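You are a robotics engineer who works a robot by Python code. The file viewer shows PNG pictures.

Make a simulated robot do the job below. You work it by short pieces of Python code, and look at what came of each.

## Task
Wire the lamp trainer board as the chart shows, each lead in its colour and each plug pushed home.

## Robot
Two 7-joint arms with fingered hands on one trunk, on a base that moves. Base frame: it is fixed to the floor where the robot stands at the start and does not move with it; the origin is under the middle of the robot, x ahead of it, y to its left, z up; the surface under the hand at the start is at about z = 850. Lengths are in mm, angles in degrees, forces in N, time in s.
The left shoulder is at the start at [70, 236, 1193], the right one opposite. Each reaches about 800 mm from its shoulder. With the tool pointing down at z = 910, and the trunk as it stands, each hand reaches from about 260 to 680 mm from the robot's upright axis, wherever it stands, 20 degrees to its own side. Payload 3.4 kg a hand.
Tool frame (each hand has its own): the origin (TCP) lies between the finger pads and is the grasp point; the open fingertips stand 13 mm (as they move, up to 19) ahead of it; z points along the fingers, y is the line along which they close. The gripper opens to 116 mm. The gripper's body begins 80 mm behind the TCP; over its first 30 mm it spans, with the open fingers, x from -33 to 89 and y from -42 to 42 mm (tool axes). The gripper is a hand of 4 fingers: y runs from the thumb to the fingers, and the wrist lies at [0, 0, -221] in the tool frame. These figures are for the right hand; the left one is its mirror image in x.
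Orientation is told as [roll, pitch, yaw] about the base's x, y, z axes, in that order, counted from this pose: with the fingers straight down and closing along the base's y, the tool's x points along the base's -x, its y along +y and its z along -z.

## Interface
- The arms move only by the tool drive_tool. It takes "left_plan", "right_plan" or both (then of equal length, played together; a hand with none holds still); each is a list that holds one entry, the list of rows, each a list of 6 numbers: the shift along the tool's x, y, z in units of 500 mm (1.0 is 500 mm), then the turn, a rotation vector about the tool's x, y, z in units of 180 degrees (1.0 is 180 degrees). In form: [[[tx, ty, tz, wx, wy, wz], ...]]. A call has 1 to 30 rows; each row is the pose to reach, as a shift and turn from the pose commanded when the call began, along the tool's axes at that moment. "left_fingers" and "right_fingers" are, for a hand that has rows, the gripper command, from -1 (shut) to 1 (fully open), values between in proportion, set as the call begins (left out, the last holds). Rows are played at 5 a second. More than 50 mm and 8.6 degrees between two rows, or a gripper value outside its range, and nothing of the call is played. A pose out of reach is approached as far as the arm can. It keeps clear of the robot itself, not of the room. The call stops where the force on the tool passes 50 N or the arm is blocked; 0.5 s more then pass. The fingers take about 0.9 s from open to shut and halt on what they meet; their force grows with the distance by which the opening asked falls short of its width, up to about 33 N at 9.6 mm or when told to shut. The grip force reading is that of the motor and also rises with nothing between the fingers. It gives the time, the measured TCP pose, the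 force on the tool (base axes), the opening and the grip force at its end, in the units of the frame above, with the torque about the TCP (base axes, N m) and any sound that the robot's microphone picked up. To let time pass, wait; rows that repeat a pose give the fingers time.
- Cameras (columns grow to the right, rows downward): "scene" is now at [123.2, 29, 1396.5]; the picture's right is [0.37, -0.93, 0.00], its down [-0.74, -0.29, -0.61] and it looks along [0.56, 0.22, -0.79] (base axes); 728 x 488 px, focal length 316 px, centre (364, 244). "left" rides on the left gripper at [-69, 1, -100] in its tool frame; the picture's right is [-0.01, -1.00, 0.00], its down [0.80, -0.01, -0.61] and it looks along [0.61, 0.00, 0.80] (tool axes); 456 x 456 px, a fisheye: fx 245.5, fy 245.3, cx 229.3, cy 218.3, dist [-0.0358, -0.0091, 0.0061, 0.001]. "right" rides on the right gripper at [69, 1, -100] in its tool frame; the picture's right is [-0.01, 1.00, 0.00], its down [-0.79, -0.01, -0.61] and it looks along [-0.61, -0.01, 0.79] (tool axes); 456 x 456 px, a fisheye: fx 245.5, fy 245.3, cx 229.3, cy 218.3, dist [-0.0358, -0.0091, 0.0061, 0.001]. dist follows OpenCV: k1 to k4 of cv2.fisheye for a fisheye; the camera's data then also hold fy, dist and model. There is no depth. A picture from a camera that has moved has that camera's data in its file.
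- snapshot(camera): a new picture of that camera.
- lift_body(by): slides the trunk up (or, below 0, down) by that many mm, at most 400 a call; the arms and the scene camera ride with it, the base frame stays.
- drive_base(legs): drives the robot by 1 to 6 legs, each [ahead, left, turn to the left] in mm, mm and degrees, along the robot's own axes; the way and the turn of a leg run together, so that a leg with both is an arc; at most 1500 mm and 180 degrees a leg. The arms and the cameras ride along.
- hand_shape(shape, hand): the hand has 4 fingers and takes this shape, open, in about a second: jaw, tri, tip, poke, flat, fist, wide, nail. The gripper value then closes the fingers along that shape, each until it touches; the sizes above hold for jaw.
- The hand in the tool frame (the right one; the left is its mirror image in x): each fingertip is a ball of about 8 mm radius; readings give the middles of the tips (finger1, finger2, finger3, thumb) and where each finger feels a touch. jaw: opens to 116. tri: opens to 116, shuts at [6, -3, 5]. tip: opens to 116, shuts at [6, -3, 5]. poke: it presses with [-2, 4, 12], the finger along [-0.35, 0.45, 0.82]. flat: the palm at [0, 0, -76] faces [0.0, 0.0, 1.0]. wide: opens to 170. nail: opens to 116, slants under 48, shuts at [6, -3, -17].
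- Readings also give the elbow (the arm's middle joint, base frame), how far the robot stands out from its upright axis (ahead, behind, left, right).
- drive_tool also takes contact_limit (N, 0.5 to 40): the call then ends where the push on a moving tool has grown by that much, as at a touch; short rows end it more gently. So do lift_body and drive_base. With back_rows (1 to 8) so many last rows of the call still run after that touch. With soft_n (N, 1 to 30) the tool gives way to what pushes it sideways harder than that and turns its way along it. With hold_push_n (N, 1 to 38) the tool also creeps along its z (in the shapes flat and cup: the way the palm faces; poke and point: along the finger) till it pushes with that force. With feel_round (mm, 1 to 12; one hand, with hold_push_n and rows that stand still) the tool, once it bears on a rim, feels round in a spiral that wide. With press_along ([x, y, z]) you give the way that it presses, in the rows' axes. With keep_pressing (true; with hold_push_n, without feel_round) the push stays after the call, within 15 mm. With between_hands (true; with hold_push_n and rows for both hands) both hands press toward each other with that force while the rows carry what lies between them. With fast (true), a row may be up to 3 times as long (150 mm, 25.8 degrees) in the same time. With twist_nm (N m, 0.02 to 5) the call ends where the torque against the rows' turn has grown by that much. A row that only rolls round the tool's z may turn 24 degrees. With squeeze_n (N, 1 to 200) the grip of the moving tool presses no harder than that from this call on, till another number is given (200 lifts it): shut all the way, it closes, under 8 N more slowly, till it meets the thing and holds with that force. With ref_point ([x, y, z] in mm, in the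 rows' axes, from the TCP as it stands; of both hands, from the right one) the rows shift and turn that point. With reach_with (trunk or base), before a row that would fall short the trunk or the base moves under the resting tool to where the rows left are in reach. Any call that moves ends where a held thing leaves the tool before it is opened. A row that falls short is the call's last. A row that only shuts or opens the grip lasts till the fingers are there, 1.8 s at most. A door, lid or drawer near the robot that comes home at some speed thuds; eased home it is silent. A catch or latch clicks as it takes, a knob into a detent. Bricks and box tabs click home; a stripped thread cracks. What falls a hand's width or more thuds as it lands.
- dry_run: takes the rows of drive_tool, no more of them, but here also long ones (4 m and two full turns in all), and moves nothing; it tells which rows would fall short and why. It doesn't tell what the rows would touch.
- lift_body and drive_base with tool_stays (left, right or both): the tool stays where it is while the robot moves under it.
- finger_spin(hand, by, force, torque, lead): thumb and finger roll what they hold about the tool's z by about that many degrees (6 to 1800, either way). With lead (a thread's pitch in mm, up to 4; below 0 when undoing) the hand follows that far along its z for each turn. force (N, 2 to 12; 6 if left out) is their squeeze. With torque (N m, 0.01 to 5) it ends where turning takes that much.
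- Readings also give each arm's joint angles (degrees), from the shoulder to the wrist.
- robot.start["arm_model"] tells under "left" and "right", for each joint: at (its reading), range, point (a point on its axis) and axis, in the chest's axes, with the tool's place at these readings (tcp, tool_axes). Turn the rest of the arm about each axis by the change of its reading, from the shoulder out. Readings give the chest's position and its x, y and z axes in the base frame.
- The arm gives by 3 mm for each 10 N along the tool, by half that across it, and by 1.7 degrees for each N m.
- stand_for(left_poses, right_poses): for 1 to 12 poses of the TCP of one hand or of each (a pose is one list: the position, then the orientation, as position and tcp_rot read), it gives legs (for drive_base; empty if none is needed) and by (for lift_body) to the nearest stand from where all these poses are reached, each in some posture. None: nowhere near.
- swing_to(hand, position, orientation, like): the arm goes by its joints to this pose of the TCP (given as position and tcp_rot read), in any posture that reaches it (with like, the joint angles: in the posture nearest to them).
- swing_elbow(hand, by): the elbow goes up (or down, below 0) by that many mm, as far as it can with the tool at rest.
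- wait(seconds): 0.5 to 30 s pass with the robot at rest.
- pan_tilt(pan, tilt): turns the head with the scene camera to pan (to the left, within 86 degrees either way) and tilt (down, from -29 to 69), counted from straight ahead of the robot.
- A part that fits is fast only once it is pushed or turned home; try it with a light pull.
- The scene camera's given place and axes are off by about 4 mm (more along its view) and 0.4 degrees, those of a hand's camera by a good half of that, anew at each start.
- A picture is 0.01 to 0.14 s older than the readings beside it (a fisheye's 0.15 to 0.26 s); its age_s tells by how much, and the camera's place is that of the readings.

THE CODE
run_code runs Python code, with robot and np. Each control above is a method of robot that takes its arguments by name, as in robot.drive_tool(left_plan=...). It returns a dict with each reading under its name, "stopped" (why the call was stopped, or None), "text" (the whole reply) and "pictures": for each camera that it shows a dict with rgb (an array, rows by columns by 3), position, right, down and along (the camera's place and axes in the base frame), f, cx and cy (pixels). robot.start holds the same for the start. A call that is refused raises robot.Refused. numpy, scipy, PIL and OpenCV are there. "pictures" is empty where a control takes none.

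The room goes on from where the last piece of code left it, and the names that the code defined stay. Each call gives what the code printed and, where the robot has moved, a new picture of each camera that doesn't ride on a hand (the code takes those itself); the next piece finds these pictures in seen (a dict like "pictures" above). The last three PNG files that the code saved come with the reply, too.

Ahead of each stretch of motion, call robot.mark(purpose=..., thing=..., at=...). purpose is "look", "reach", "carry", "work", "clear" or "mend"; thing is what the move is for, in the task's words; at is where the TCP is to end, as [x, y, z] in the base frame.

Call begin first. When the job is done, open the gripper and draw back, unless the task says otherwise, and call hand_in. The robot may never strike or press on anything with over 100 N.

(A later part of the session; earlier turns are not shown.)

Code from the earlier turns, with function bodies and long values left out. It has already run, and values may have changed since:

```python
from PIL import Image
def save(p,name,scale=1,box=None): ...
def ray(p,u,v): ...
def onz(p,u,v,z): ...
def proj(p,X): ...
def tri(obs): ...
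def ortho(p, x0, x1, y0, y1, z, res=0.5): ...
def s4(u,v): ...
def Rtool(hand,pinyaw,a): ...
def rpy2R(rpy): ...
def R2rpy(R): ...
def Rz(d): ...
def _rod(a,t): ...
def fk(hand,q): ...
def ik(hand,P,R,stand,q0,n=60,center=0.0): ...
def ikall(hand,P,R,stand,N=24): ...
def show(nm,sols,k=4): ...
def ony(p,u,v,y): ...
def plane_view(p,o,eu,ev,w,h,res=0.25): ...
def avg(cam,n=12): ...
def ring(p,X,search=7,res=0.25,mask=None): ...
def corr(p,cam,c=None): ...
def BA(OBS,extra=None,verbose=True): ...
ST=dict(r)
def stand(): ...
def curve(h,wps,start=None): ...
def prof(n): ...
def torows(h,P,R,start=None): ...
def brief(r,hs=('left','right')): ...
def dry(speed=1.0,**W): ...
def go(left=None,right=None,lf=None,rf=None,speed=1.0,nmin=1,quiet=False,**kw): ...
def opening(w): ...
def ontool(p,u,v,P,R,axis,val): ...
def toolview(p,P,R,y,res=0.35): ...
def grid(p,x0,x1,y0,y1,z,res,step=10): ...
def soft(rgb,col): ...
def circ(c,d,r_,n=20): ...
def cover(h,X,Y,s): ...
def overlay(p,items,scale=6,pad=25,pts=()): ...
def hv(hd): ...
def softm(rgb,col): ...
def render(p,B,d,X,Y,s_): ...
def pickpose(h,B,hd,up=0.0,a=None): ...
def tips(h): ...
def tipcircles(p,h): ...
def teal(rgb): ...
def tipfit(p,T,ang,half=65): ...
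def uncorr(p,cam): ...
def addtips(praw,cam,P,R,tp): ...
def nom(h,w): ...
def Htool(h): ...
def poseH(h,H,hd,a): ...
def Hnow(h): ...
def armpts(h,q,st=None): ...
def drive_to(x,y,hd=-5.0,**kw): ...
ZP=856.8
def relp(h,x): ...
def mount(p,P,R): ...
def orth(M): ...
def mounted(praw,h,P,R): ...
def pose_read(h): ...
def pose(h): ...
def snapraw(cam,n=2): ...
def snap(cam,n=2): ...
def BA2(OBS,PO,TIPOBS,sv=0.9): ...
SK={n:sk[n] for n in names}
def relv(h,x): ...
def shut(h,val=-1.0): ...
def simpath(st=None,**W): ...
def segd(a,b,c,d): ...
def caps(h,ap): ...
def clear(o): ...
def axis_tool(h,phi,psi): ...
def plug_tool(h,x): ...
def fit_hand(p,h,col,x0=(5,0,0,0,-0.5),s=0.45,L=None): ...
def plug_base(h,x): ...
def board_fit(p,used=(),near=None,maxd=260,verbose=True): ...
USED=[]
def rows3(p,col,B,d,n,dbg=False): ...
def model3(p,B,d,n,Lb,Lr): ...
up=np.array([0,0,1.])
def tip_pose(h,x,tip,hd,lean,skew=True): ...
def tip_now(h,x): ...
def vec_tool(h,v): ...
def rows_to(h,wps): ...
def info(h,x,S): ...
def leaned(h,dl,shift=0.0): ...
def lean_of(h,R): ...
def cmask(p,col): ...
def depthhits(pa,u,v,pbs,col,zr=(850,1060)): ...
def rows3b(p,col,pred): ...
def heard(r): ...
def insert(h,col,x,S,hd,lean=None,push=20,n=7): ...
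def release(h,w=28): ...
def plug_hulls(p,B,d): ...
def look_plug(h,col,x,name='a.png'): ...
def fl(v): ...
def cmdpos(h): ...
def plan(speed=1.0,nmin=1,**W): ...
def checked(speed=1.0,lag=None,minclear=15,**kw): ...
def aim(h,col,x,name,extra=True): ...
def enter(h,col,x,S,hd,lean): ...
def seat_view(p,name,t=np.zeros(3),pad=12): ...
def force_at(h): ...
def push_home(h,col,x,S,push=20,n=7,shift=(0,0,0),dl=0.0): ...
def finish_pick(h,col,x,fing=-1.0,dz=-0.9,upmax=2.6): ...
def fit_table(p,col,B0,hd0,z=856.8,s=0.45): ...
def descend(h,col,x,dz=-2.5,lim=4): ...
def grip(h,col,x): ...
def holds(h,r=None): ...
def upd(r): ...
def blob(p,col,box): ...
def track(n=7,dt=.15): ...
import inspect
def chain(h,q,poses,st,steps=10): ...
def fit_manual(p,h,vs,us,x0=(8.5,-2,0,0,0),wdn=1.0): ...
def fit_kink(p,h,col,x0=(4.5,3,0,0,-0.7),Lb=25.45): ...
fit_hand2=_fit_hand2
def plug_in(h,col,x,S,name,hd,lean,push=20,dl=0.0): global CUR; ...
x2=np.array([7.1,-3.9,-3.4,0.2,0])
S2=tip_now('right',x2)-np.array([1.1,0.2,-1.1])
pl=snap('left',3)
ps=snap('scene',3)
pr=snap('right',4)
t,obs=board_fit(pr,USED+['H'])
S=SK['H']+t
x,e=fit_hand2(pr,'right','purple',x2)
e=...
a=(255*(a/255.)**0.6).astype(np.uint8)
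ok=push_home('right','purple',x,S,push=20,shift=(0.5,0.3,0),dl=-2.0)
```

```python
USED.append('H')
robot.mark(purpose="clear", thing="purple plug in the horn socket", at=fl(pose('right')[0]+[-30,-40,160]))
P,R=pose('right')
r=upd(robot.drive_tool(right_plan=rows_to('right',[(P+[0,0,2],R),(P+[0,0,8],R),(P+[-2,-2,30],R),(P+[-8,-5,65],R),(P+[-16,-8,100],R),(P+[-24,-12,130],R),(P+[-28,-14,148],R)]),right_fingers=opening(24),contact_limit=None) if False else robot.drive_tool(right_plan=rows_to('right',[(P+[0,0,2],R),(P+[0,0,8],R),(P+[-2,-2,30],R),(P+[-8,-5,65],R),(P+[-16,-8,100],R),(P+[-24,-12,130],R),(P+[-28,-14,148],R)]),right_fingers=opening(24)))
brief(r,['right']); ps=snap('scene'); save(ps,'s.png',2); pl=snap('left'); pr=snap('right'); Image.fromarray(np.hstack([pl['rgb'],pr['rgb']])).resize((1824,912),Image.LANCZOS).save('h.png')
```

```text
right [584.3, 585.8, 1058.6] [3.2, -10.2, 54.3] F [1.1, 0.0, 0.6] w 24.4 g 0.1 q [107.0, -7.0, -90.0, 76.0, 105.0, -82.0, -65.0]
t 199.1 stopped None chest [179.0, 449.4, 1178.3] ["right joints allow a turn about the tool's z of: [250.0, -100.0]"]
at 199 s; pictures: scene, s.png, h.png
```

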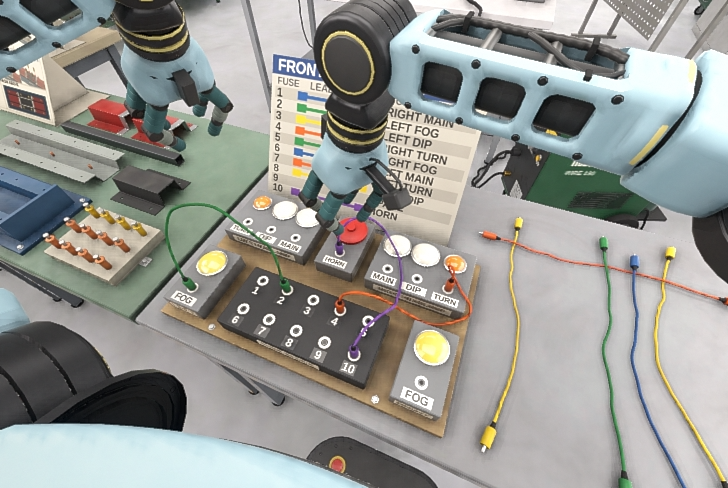

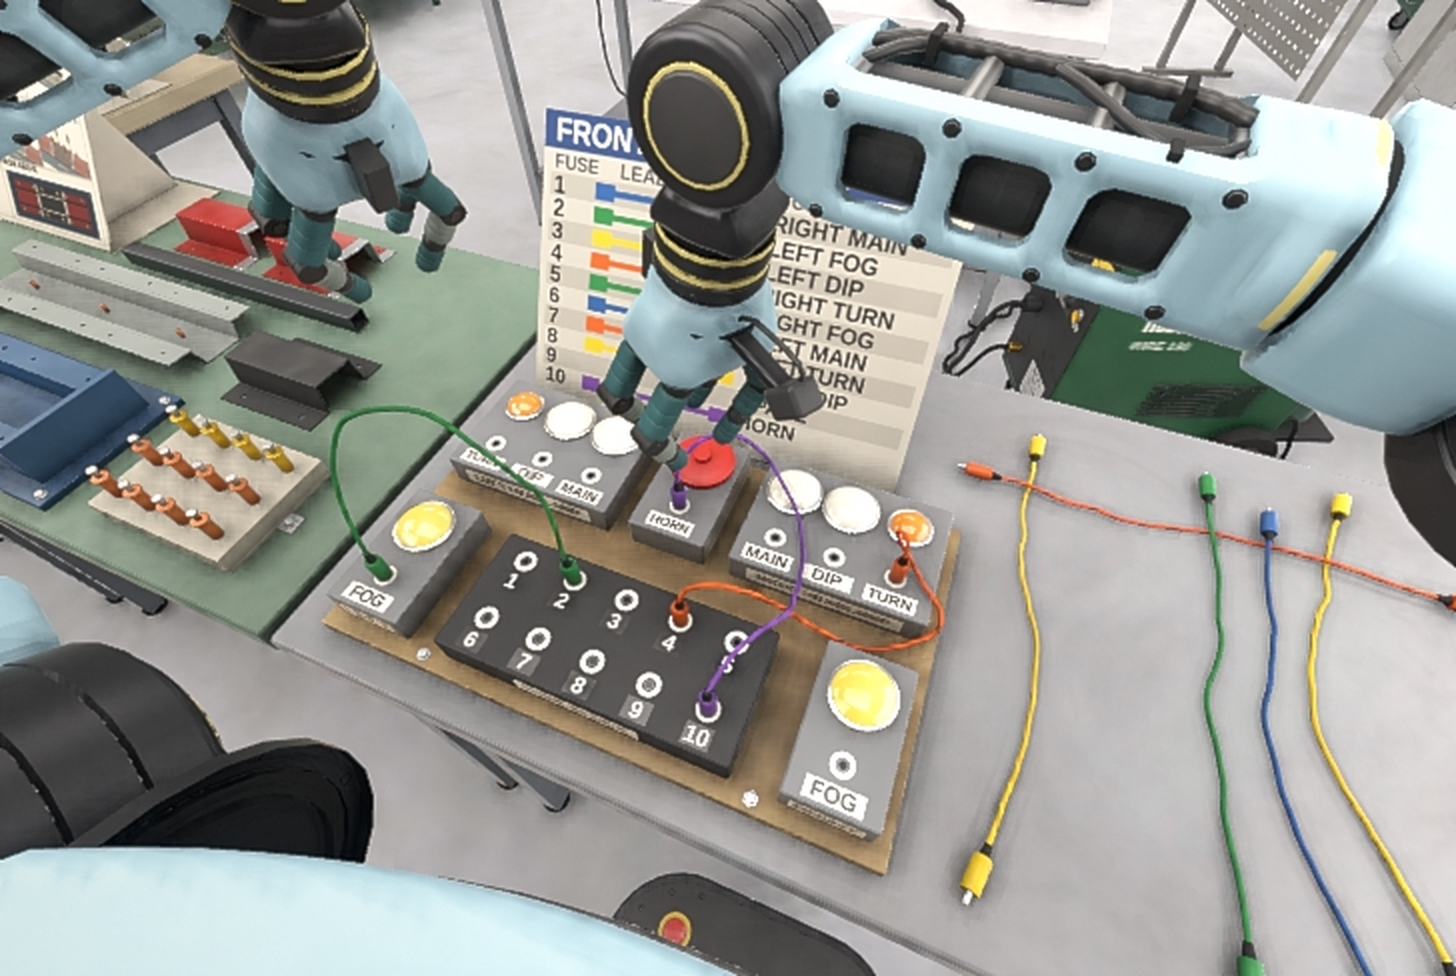

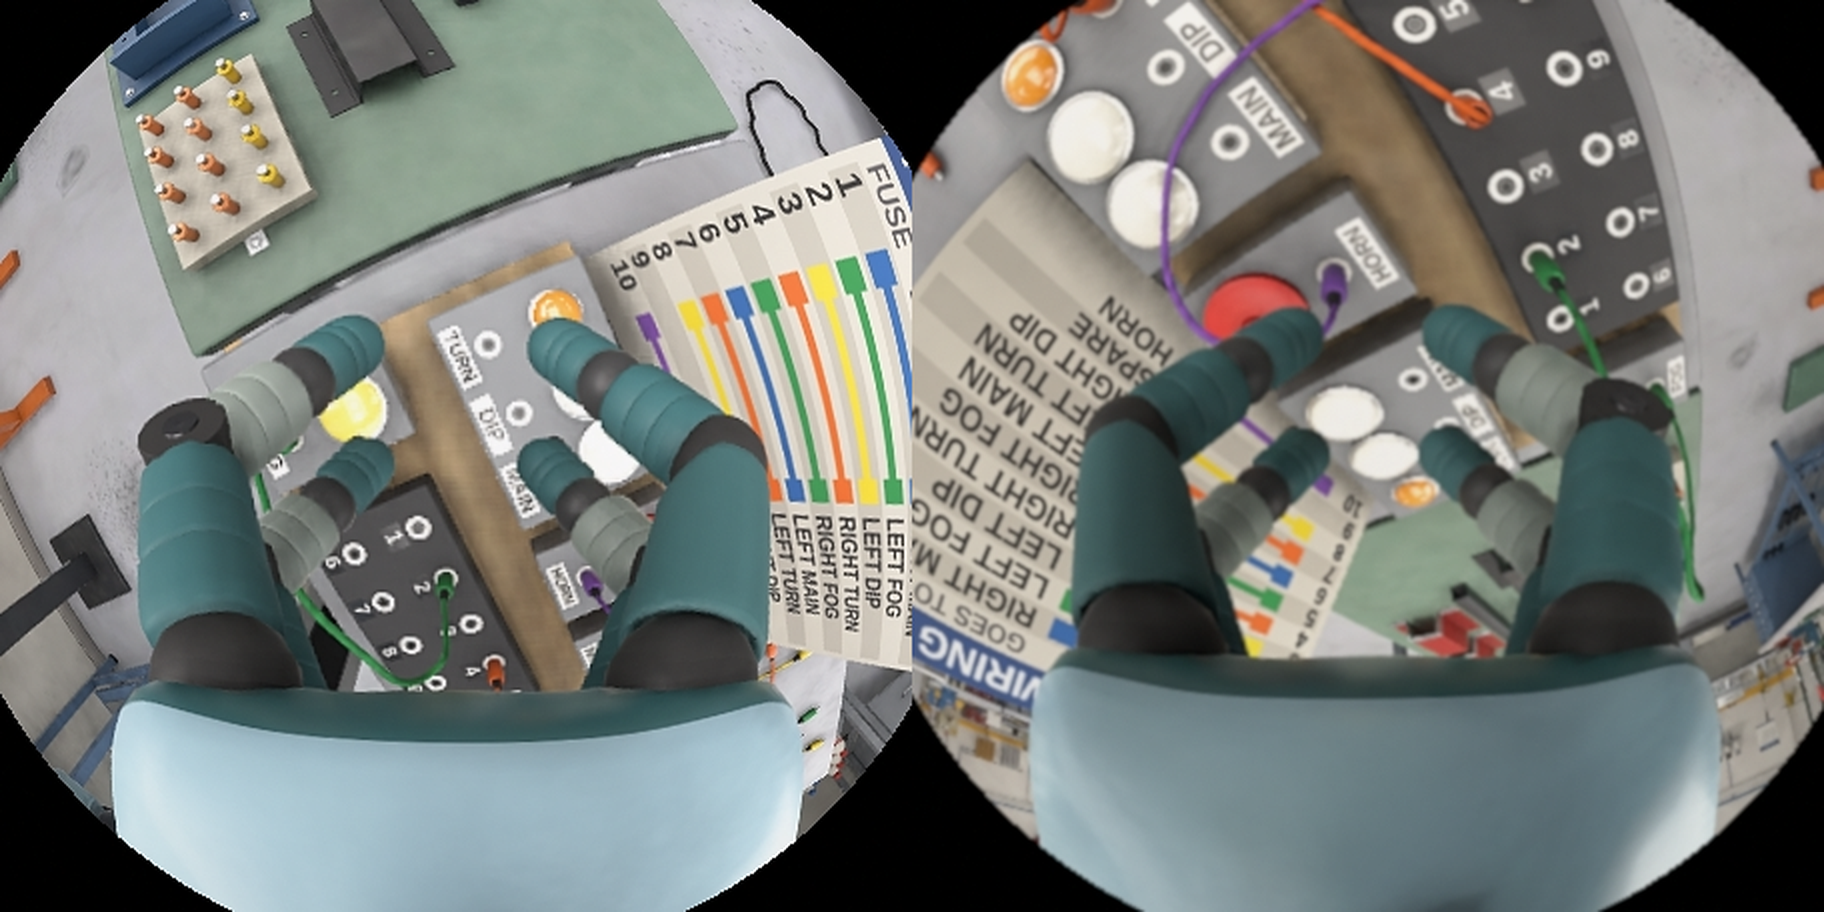

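```python
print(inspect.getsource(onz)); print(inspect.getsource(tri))
def ray(p,uv):
    X=onz(p,uv[0],uv[1],0.0) if len(inspect.signature(onz).parameters)==4 else onz(p,uv,0.0); d=np.ravel(X)-p['position']; return d/np.linalg.norm(d)
def match(pa,A_,pb,Bl):
    Bl=np.array(Bl,float); D=np.vstack([np.linspace(a,b,30) for a,b in zip(Bl[:-1],Bl[1:])]); out=[]
    for uv in A_:
        d=ray(pa,uv); X=pa['position']+np.linspace(250,750,501)[:,None]*d; X=X[(X[:,2]>865)&(X[:,2]<1120)]
        dist=np.linalg.norm(proj(pb,X)[:,None]-D[None],axis=2).min(1); i=dist.argmin(); out.append(X[i]); print(np.round(uv),np.round(X[i]),round(dist[i],1))
    return np.array(out)
Ap=np.array([(770,625),(793,610),(803,570),(800,520),(780,475),(750,442),(720,434)])/2
Bp=(np.array([(1315,5),(1250,50),(1195,115),(1168,180),(1167,260),(1185,320),(1215,342)])-[912,0])/2
o=match(ps,Ap,pr,Bp)
```

```text
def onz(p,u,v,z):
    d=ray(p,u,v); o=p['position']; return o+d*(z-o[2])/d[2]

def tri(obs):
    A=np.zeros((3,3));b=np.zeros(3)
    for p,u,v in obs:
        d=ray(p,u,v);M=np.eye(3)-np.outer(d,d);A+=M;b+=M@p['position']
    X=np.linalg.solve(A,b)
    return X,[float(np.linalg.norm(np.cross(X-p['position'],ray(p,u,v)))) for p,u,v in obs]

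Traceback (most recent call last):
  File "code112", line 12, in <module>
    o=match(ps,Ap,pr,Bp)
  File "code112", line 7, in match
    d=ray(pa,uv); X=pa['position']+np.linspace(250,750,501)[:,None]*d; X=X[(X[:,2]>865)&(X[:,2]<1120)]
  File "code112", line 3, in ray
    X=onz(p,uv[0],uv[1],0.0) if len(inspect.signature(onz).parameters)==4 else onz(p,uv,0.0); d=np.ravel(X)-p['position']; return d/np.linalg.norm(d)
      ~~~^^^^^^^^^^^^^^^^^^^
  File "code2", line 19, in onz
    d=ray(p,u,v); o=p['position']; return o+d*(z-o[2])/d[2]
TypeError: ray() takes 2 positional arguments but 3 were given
at 199 s; pictures: none, as the robot has not moved
```

```python
import linecache
srcs=[]
for i in range(1,112):
    L=linecache.getlines('code%d'%i)
    for j,l in enumerate(L):
        if l.startswith('def ray('):
            k=j+1
            while k<len(L) and L[k].startswith(' '): k+=1
            srcs.append((i,''.join(L[j:k])))
print(srcs); exec(srcs[-1][1])
def match_cord(pa,A_,pb,Bl):
    Bl=np.array(Bl,float); D=np.vstack([np.linspace(a,b,30) for a,b in zip(Bl[:-1],Bl[1:])]); out=[]
    for uv in A_:
        d=ray(pa,*uv); d=d/np.linalg.norm(d); X=pa['position']+np.linspace(100,750,651)[:,None]*d; X=X[(X[:,2]>865)&(X[:,2]<1120)]
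        dist=np.linalg.norm(proj(pb,X)[:,None]-D[None],axis=2).min(1); i=dist.argmin(); out.append(X[i]); print(np.round(uv),np.round(X[i]),round(dist[i],1))
    return np.array(out)
o=match_cord(ps,Ap,pr,Bp)
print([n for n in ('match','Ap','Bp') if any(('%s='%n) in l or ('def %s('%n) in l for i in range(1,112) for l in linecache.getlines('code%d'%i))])
```

```text
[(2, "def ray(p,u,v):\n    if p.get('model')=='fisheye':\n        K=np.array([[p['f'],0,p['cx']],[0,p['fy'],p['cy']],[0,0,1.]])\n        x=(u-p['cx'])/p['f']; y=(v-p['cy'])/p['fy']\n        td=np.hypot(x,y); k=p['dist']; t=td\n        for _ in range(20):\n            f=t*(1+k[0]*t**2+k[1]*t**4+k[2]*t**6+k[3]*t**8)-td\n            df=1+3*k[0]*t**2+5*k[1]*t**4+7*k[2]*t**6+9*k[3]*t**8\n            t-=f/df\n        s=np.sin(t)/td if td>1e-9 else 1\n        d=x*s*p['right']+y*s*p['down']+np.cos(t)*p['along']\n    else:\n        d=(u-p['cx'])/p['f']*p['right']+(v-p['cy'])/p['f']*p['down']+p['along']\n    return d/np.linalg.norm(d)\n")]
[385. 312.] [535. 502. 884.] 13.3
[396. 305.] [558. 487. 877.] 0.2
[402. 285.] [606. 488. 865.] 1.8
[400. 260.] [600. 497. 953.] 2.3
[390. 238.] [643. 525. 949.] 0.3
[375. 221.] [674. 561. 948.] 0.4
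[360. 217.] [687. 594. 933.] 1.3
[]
at 199 s; pictures: none, as the robot has not moved
```

```python
robot.mark(purpose="reach", thing="second green lead, near plug", at=[405,139,876])
r=drive_to(170,190,-5)
s=snap('scene',3); pR=snap('right',3)
xn,e=fit_table(s,'green',(412,139),176,z=ZP); print(xn,e)
xf,e=fit_table(s,'green',(817,112),-5,z=ZP); print(xf,e)
Image.fromarray(np.hstack([overlay(s,[(np.r_[xn[:2],ZP],hv(xn[2]))],pad=10),overlay(s,[(np.r_[xf[:2],ZP],hv(xf[2]))],pad=10)])).save('a.png')
Image.fromarray(grid(s,330,900,-180,400,853,.6,50)).save('b.png')
WR=[poseH('right',(500,190,1010),200,20),pickpose('right',xn[:2],xn[2],70,60),pickpose('right',xn[:2],xn[2],24)]
WL=[poseH('left',(680,420,1100),45,35),poseH('left',(720,300,1060),30,50)]
o=simpath(left=WL,right=WR); clear(o)
```

```text
stand [ 170.5  197.3   -4.  1178.3] None
[411.5 138.5 176.2] 0.059983215651579276
[818.3 112.8  -4.2] 0.13831723603120058
left max err 0.0 min margin 1 end q [ 121.   24. -115.  109.   68.  -91. -155.] elbow [ 493.  499. 1304.]
right max err 0.0 min margin 10 end q [  67.   18.  -99.   81.  136. -105.  -25.] elbow [ 468. -120. 1071.]
clearance [112. 111. 109. 105.  99.  91.  90.  92.  98. 105. 107. 110. 120. 128.]
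at 201 s; pictures: scene, a.png, b.png
```

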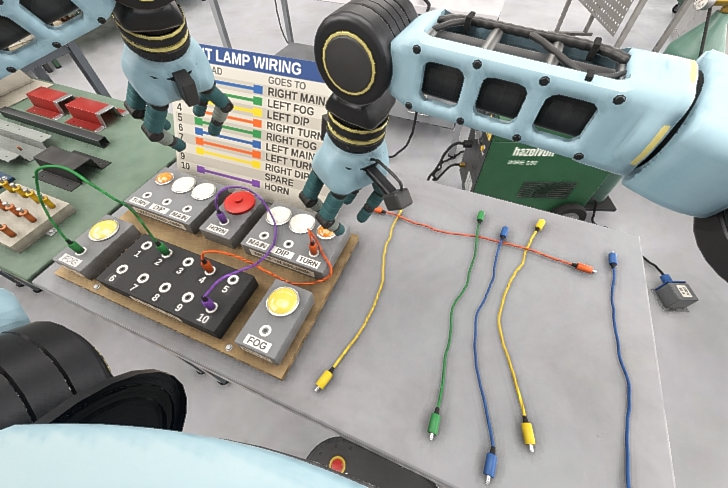

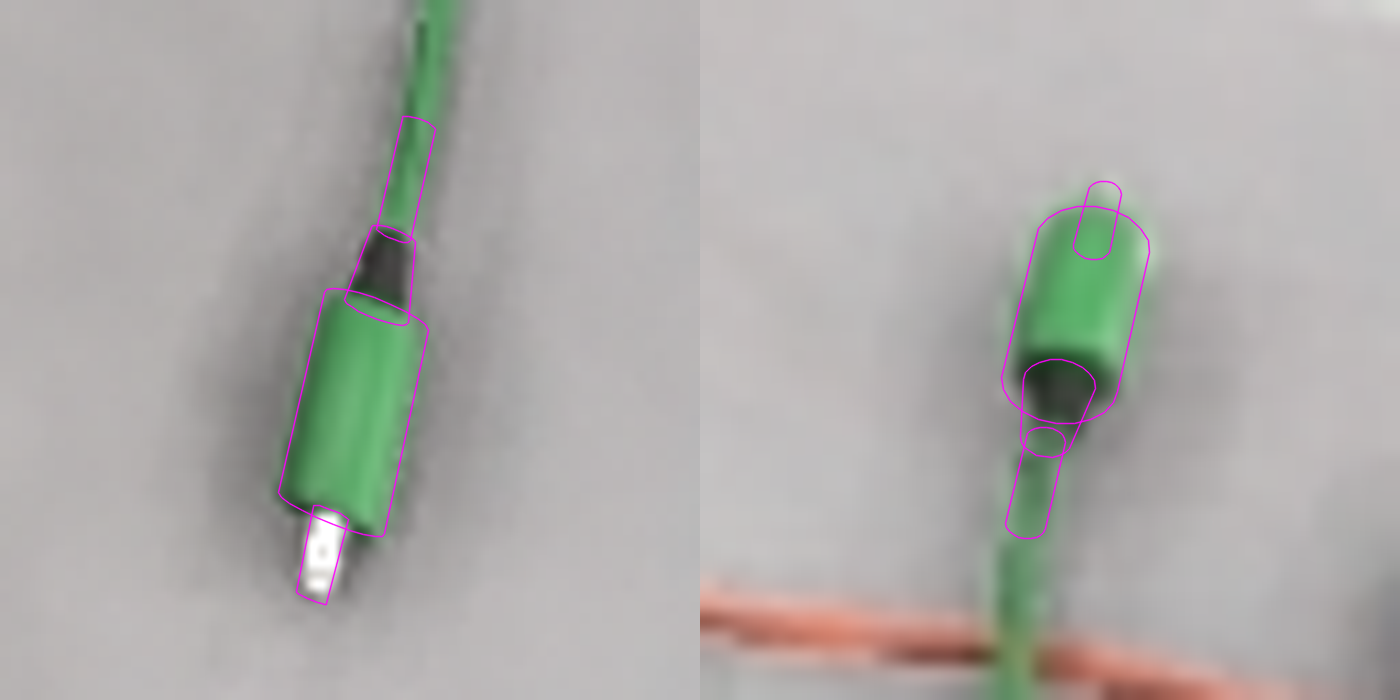

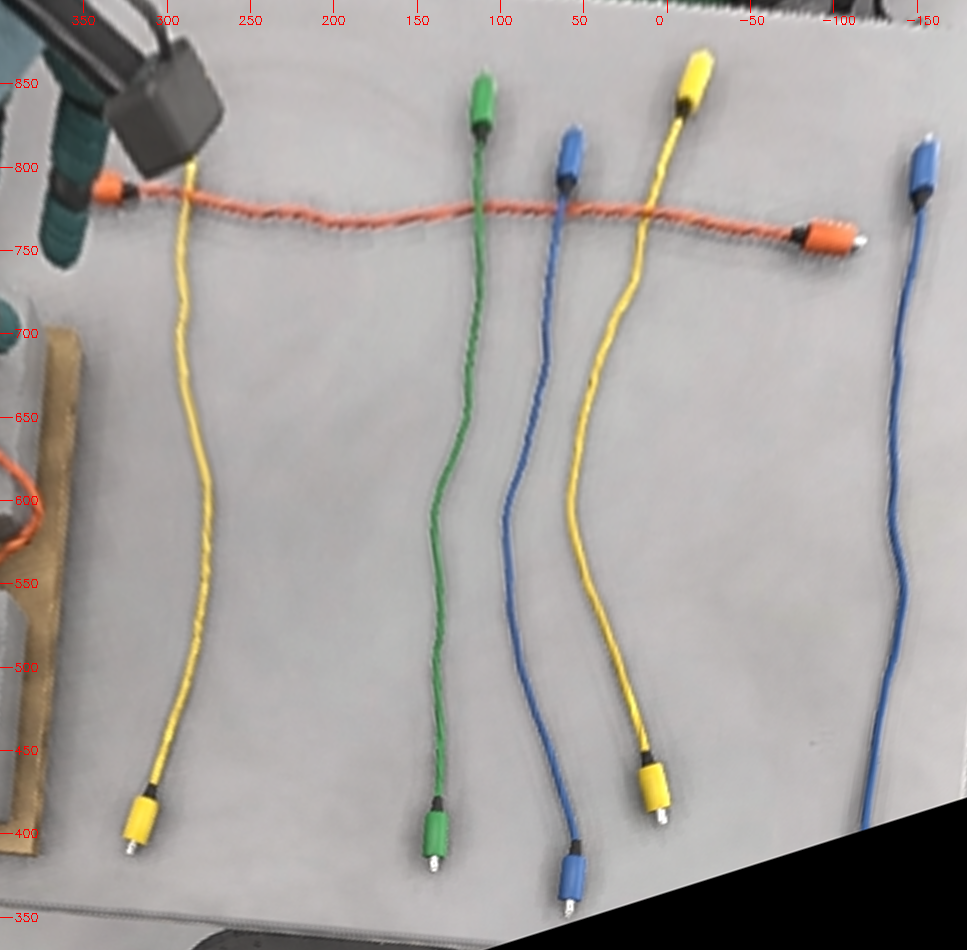

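```python
WL=[poseH('left',(680,420,1095),45,35),poseH('left',(720,300,1055),30,50)]
r=checked(left=WL,right=WR,rf=opening(26),lf=opening(26))
if r:
    xn,e=look_plug('right','green',xn,'b.png')
    if e<0.2: xn,e=descend('right','green',xn)
```

```text
left [724.8, 304.5, 1071.9] [0.0, -50.1, 30.0] F [-0.5, -0.1, 0.1] w 26.7 g 0.1 q [121.0, 24.0, -115.0, 110.0, 68.0, -92.0, -153.0]
right [406.7, 143.1, 900.0] [-0.7, 72.9, -4.3] F [0.0, -0.4, 0.1] w 26.2 g 0.0 q [75.0, 16.0, -109.0, 82.0, 144.0, -100.0, -29.0]
t 205.6 stopped None chest [176.6, 195.8, 1178.3] ["left joints allow a turn about the tool's z of: [20.0, -340.0]", "right joints allow a turn about the tool's z of: [210.0, -150.0]"]
right [413.2 140.3 176.4] 0.13 back 5.7 side -1.8 up 24.4 dyaw 0.0
free F [0.2, -0.2, 1.0] T [-0.04, -0.01, -0.03] [None, None, [-26.0, -21.3, 7.3], None]
right [414.4 139.1 176.9] 0.17 back 7.4 side 1.5 up -0.7 dyaw -0.7
at 207 s; pictures: scene, b.png, a.png
```

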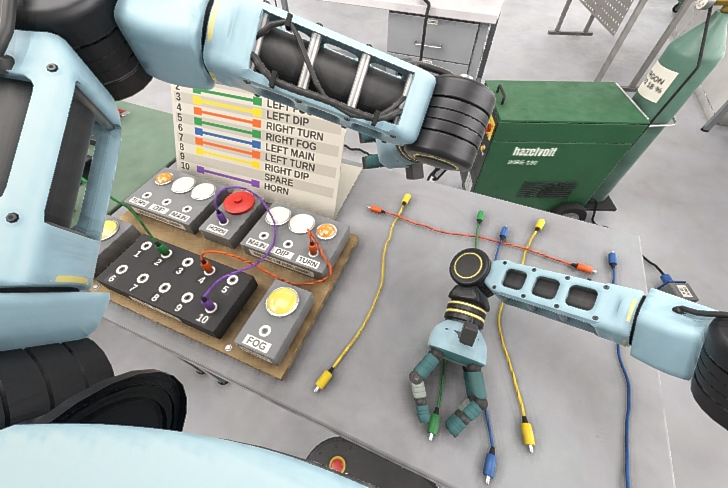

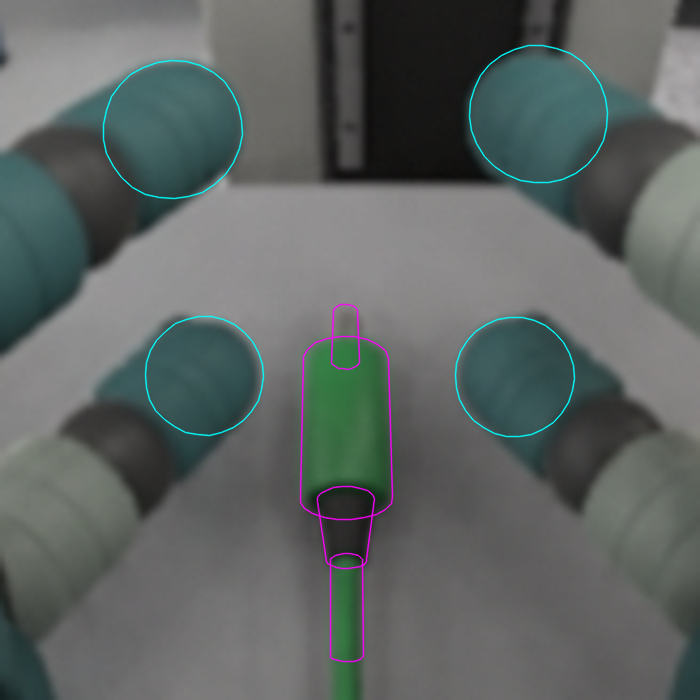

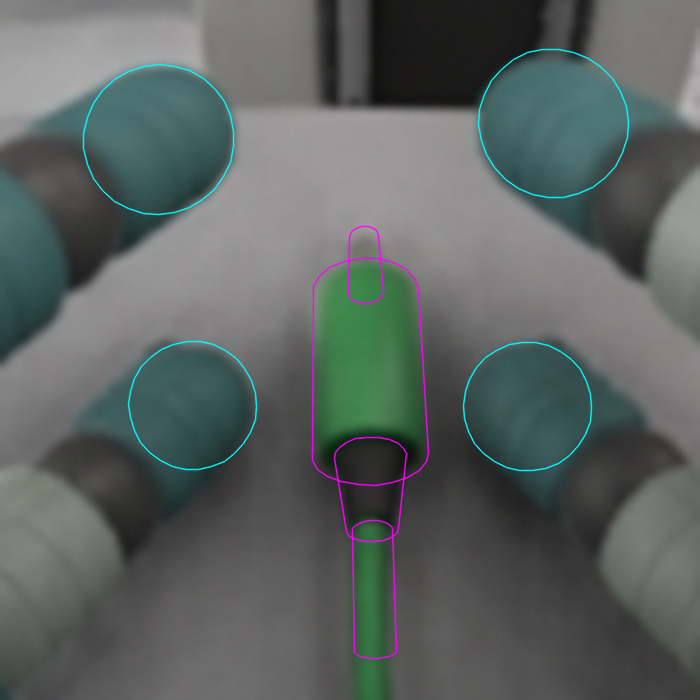

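```python
t=grip('right','green',xn)
if holds('right'):
    H=Hnow('right')
    WR=[poseH('right',H+[6,-3,26],179,64),poseH('right',(H[0]+62,H[1]-70,925),190,0)]
    WL=[poseH('left',(790,xf[1]+85,1000),5,66),pickpose('left',xf[:2]+[0,10],xf[2],32)]
    robot.mark(purpose="reach", thing="second green lead, far plug", at=fl(pickpose('left',xf[:2],xf[2])[0]))
    r=checked(lag={'left':6},left=WL,right=WR); holds('right')
    pL=snap('left'); save(pL,'l.png',2); Image.fromarray(grid(pL,740,900,30,200,ZP,.2)).save('b.png')
```

```text
grip 33.0 F [0.1, -0.6, -0.1] touch [None, [-19.3, 8.1, 4.0], [-17.9, -6.8, 4.2], None] [[18.6, 4.3, 4.7], [-18.7, 11.9, 4.6], [-19.2, -10.0, 4.0], [18.3, -4.8, 3.9]]
right holds: half gap 7.4, offset -0.4
left [822.8, 121.7, 911.7] [0.1, -73.0, -4.4] F [-0.3, 0.9, 0.4] w 26.8 g 0.0 q [91.0, -5.0, -132.0, 74.0, 18.0, -66.0, -144.0]
right [450.4, 64.1, 929.8] [0.1, 0.0, 9.8] F [0.0, 0.0, 0.3] w 3.1 g 32.7 q [109.0, 43.0, -113.0, 141.0, 91.0, -73.0, -9.0]
t 213.1 stopped None chest [176.8, 194.6, 1179.8] ['right_touch: [-, [-18.8, 8.3, 4.3], [-18.9, -6.2, 3.8], -]', "left joints allow a turn about the tool's z of: [40.0, -340.0]", "right joints allow a turn about the tool's z of: [180.0, -160.0]"]
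right holds: half gap 7.2, offset -0.1
at 213 s; pictures: scene, a.png, l.png, b.png
```

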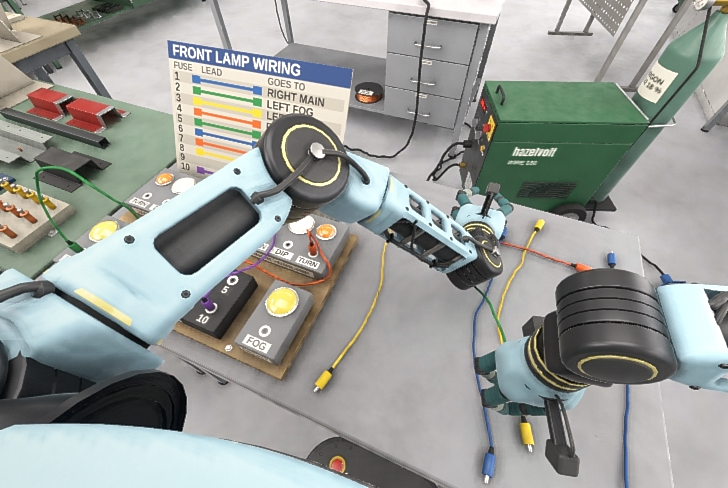

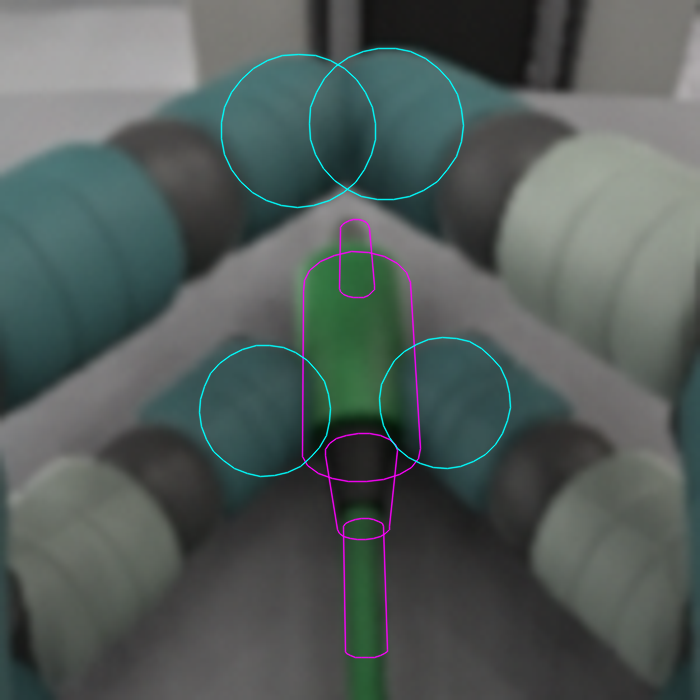

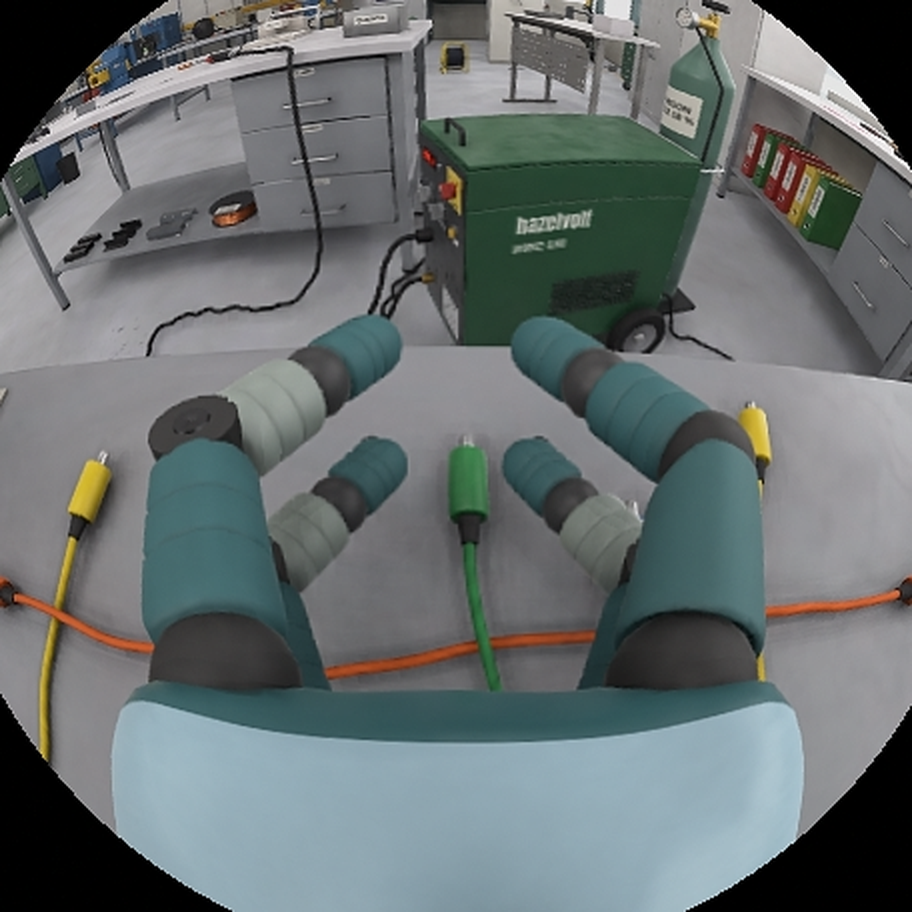

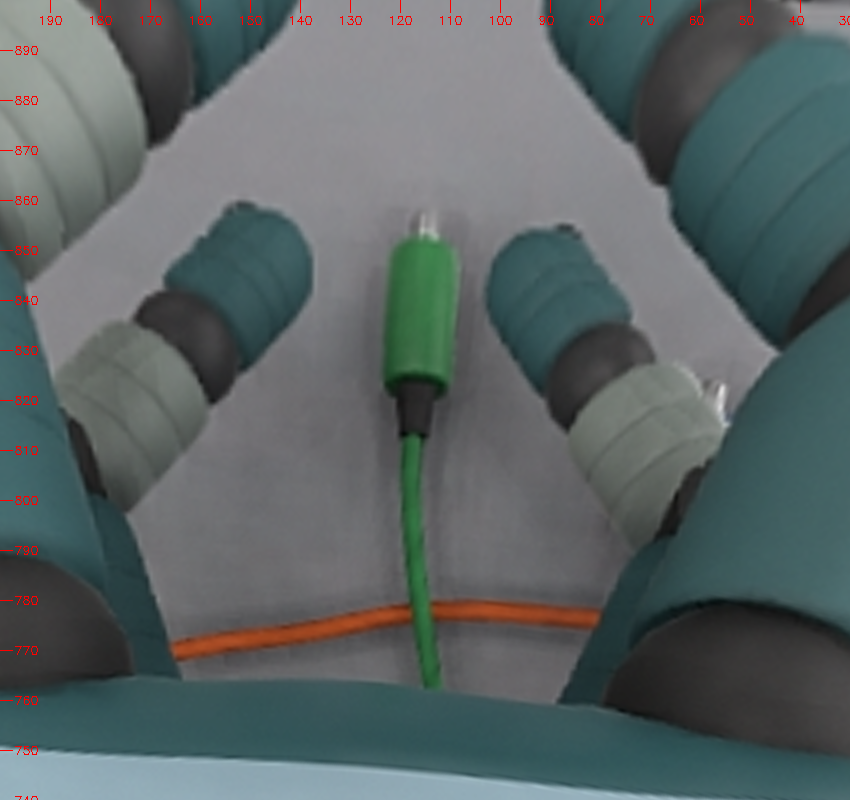

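```python
xf,e=look_plug('left','green',np.array([822.5,116.5,-4.]),'b.png')
if e<0.2: xf,e=descend('left','green',xf)
save(snap('left'),'l.png',2)
```

```text
left [822.7 116.8  -3.2] 0.1 back -1.3 side 5.0 up 35.6 dyaw -1.1
stopped F [-1.1, -0.9, 1.4] T [0.03, 0.03, 0.02] [None, [25.1, 21.4, 9.7], None, None]
left [821.6 119.7  -3.2] 0.12 back 7.2 side -2.7 up 0.5 dyaw -0.2
at 216 s; pictures: scene, b.png, a.png, l.png
```

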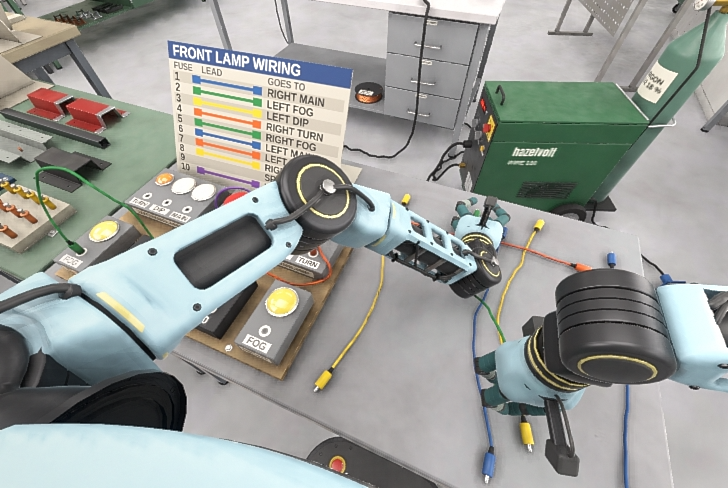

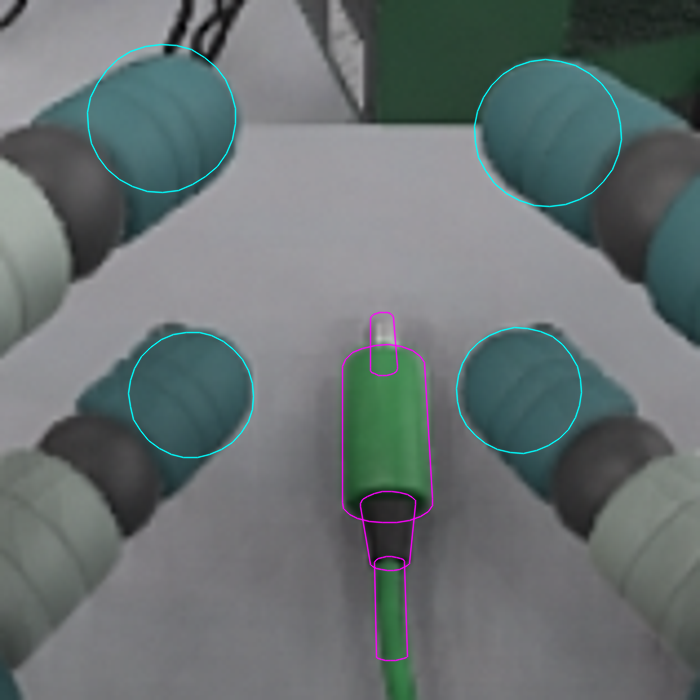

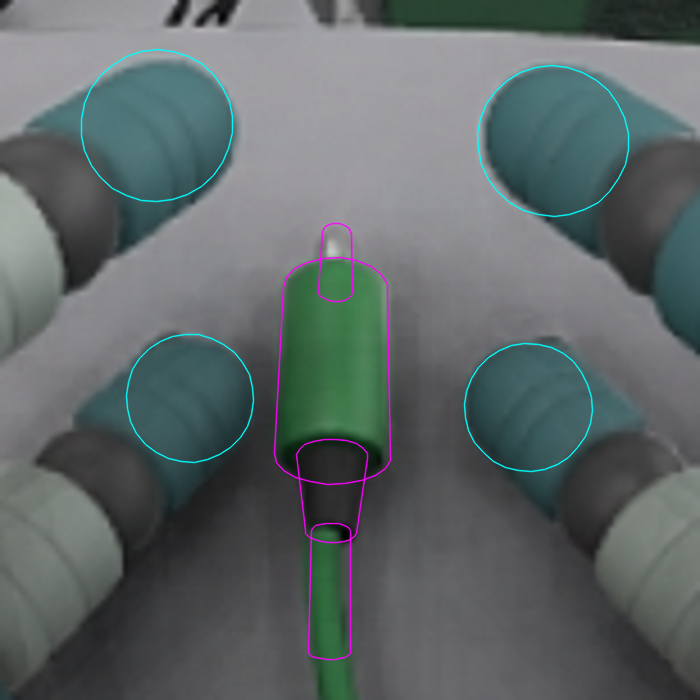

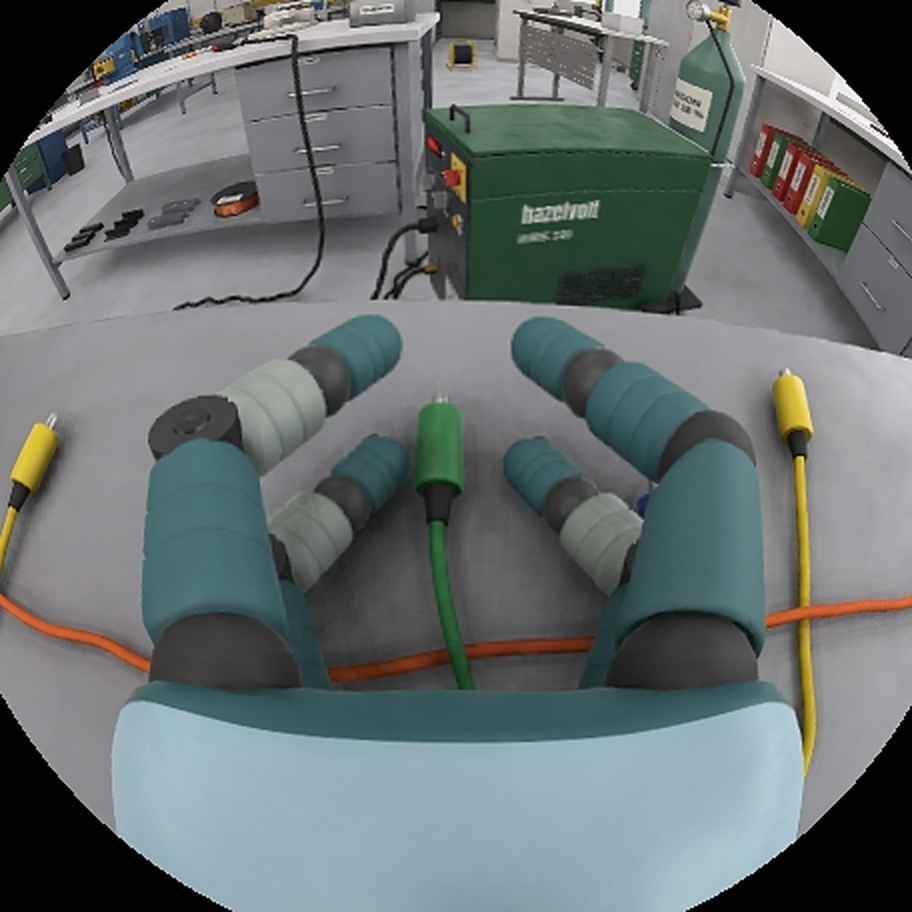

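```python
t=grip('left','green',xf); holds('left')
pL=snap('left'); print(fit_hand2(pL,'left','green',(6,0,0,0,-1)))
# plan the insertions
qr=np.array(ST['right_joint angles'],float); ql=np.array(ST['left_joint angles'],float)
for st in [(170,197,-4,1178),(170,300,-4,1178),(150,380,-4,1178)]:
    print(st)
    for hdl in (60,90,120):
        chain('left',ql,[('up',poseH('left',[st[0]+480,st[1]+90,1050],40,35)),('5',poseH('left',SK['5']+[0,0,20],hdl,-14))],st)
    for hdr in (200,235):
        chain('right',qr,[('up',poseH('right',[st[0]+300,st[1]-40,1020],205,-8)),('RF',poseH('right',SK['RF']+[0,0,20],hdr,-14))],st)
```

```text
grip 32.6 F [0.1, 0.7, 0.5] touch [None, [19.1, 6.0, 4.1], [18.8, -7.4, 4.0], None] [[-19.3, 6.8, 4.2], [18.8, 10.9, 4.1], [19.2, -11.8, 3.8], [-18.0, -2.3, 2.1]]
left holds: half gap 6.7, offset -0.0
(array([ 7.5,  0.5, -2.8, -0.3, -1. ]), array([-0. ,  0.4, -0.3, 12. ]))
(170, 197, -4, 1178)
  up       err 0.0 (max 0.0) margin 18 (min 18) [ 120.   26. -108.  110.   85.  -97. -147.] elbow [ 493.  506. 1300.]
  5        err 30.8 (max 30.8) margin 0 (min 0) [ 170.  116. -147.  127.   81. -109. -170.] elbow [ 283.  679. 1071.]
  up       err 0.0 (max 0.0) margin 18 (min 18) [ 120.   26. -108.  110.   85.  -97. -147.] elbow [ 493.  506. 1300.]
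  5        err 0.0 (max 0.0) margin 15 (min 10) [  89.  108.  -98.  129.   98.  -77. -157.] elbow [ 222.  699. 1176.]
  up       err 0.0 (max 0.0) margin 18 (min 18) [ 120.   26. -108.  110.   85.  -97. -147.] elbow [ 493.  506. 1300.]
  5        err 0.0 (max 0.0) margin 7 (min 5) [  88.  115.  -99.  137.   91.  -71. -126.] elbow [ 186.  692. 1177.]
  up       err 0.0 (max 0.0) margin 9 (min 3) [110.  29. -91. 135. 101. -82. -13.] elbow [ 457. -167. 1264.]
  RF       err 105.0 (max 105.0) margin 0 (min 0) [   3.  -21.  -54.   92.  -11. -115.  -22.] elbow [264.  73. 933.]
  up       err 0.0 (max 0.0) margin 9 (min 3) [110.  29. -91. 135. 101. -82. -13.] elbow [ 457. -167. 1264.]
  RF       err 0.0 (max 0.0) margin 1 (min 1) [ 66. -22. -87.  91.  57. -93. -40.] elbow [ 457.   70. 1080.]
(170, 300, -4, 1178)
  up       err 0.0 (max 0.0) margin 18 (min 18) [ 120.   26. -108.  110.   85.  -97. -147.] elbow [ 493.  609. 1300.]
  5        err 0.0 (max 0.0) margin 9 (min 9) [  88.   86.  -97.  131.   97.  -79. -163.] elbow [ 325.  797. 1174.]
  up       err 0.0 (max 0.0) margin 18 (min 18) [ 120.   26. -108.  110.   85.  -97. -147.] elbow [ 493.  609. 1300.]
  5        err 0.0 (max 0.0) margin 5 (min 5) [  88.   94.  -98.  139.   92.  -73. -133.] elbow [ 286.  803. 1174.]
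  up       err 0.0 (max 0.0) margin 18 (min 18) [ 120.   26. -108.  110.   85.  -97. -147.] elbow [ 493.  609. 1300.]
  5        err 14.9 (max 14.9) margin 2 (min 2) [  76.   97.  -87.  142.   88.  -69. -102.] elbow [ 276.  804. 1181.]
  up       err 0.0 (max 0.0) margin 9 (min 3) [110.  29. -91. 135. 101. -82. -13.] elbow [ 457.  -64. 1264.]
  RF       err 0.0 (max 0.0) margin 10 (min 10) [  99.  -13. -101.  112.   80.  -77.   13.] elbow [ 489.  130. 1216.]
  up       err 0.0 (max 0.0) margin 9 (min 3) [110.  29. -91. 135. 101. -82. -13.] elbow [ 457.  -64. 1264.]
  RF       err 0.0 (max 0.0) margin 20 (min 10) [  96.   -3. -101.  117.   77.  -71.  -26.] elbow [ 499.   84. 1200.]
(150, 380, -4, 1178)
  up       err 0.0 (max 0.0) margin 18 (min 18) [ 120.   26. -108.  110.   85.  -97. -147.] elbow [ 473.  689. 1300.]
  5        err 0.0 (max 0.0) margin 16 (min 16) [  88.   68.  -97.  128.   96.  -76. -149.] elbow [ 383.  844. 1171.]
  up       err 0.0 (max 0.0) margin 18 (min 18) [ 120.   26. -108.  110.   85.  -97. -147.] elbow [ 473.  689. 1300.]
  5        err 0.0 (max 0.0) margin 8 (min 8) [  88.   75.  -98.  136.   89.  -71. -116.] elbow [ 355.  859. 1172.]
  up       err 0.0 (max 0.0) margin 18 (min 18) [ 120.   26. -108.  110.   85.  -97. -147.] elbow [ 473.  689. 1300.]
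  5        err 0.0 (max 0.0) margin 0 (min 0) [  89.   77. -100.  144.   78.  -70.  -78.] elbow [ 346.  863. 1172.]
  up       err 0.0 (max 0.0) margin 9 (min 3) [110.  29. -91. 135. 101. -82. -13.] elbow [ 437.   16. 1264.]
  RF       err 0.0 (max 0.0) margin 17 (min 9) [ 100.    4. -104.  127.   76.  -76.   11.] elbow [ 477.  126. 1221.]
  up       err 0.0 (max 0.0) margin 9 (min 3) [110.  29. -91. 135. 101. -82. -13.] elbow [ 437.   16. 1264.]
  RF       err 0.0 (max 0.0) margin 14 (min 9) [  95.   15. -102.  130.   75.  -71.  -32.] elbow [ 473.   75. 1197.]
at 218 s; pictures: scene, a.png
```

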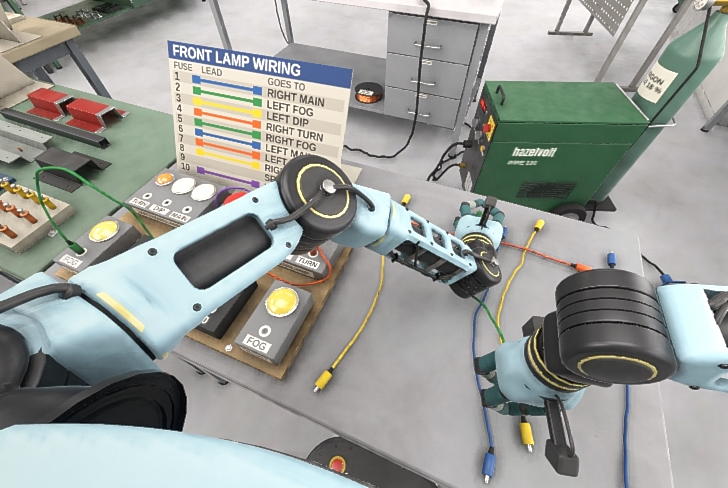

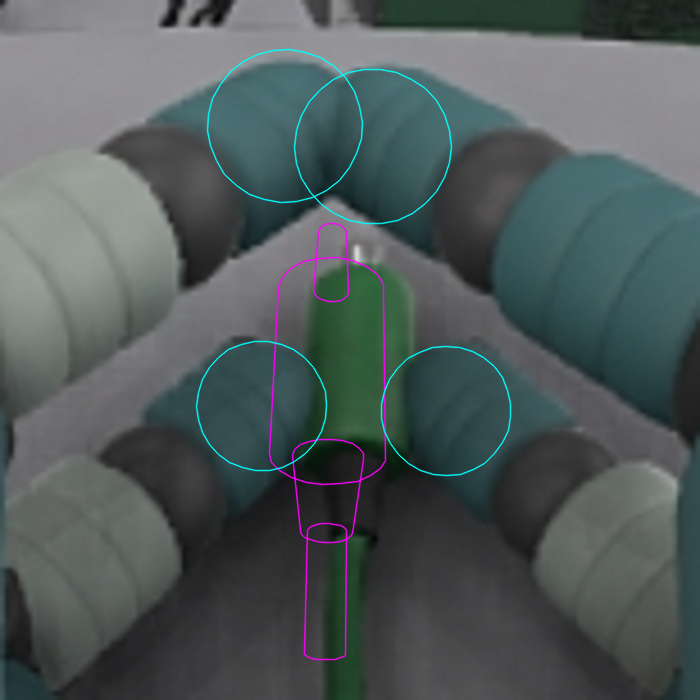

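```python
pR=snap('right'); P,R=pose('right')
def onplane(p,u,v,xx,P,R):
    d=R.T@ray(p,u,v); o=R.T@(p['position']-P); return o+d*(xx-o[0])/d[0]
for nm,u,v,xx in [('O dip',400,365,19),('O dip',525,355,19),('O pip',280,420,19),('O pip',650,400,19),('H dip',388,492,-19),('H dip',553,490,-19),('H pip',325,560,-19),('H pip',605,560,-19),('O mcp',245,630,19),('O mcp',690,630,19)]:
    print(nm,np.round(onplane(pR,u/2,v/2,xx,P,R),1))
save(pR,'r.png',2)
```

```text
O dip [ 19.  -12.7 -11.1]
O dip [19.  14.7 -7. ]
O pip [ 19.  -33.9 -31. ]
O pip [ 19.   38.3 -25.1]
H dip [-19.  -19.  -10.6]
H dip [-19.   24.5 -10.5]
H pip [-19.  -31.7 -34. ]
H pip [-19.   33.7 -34.8]
O mcp [ 19.  -26.7 -75.7]
O mcp [ 19.   28.3 -76.5]
at 218 s; pictures: r.png
```

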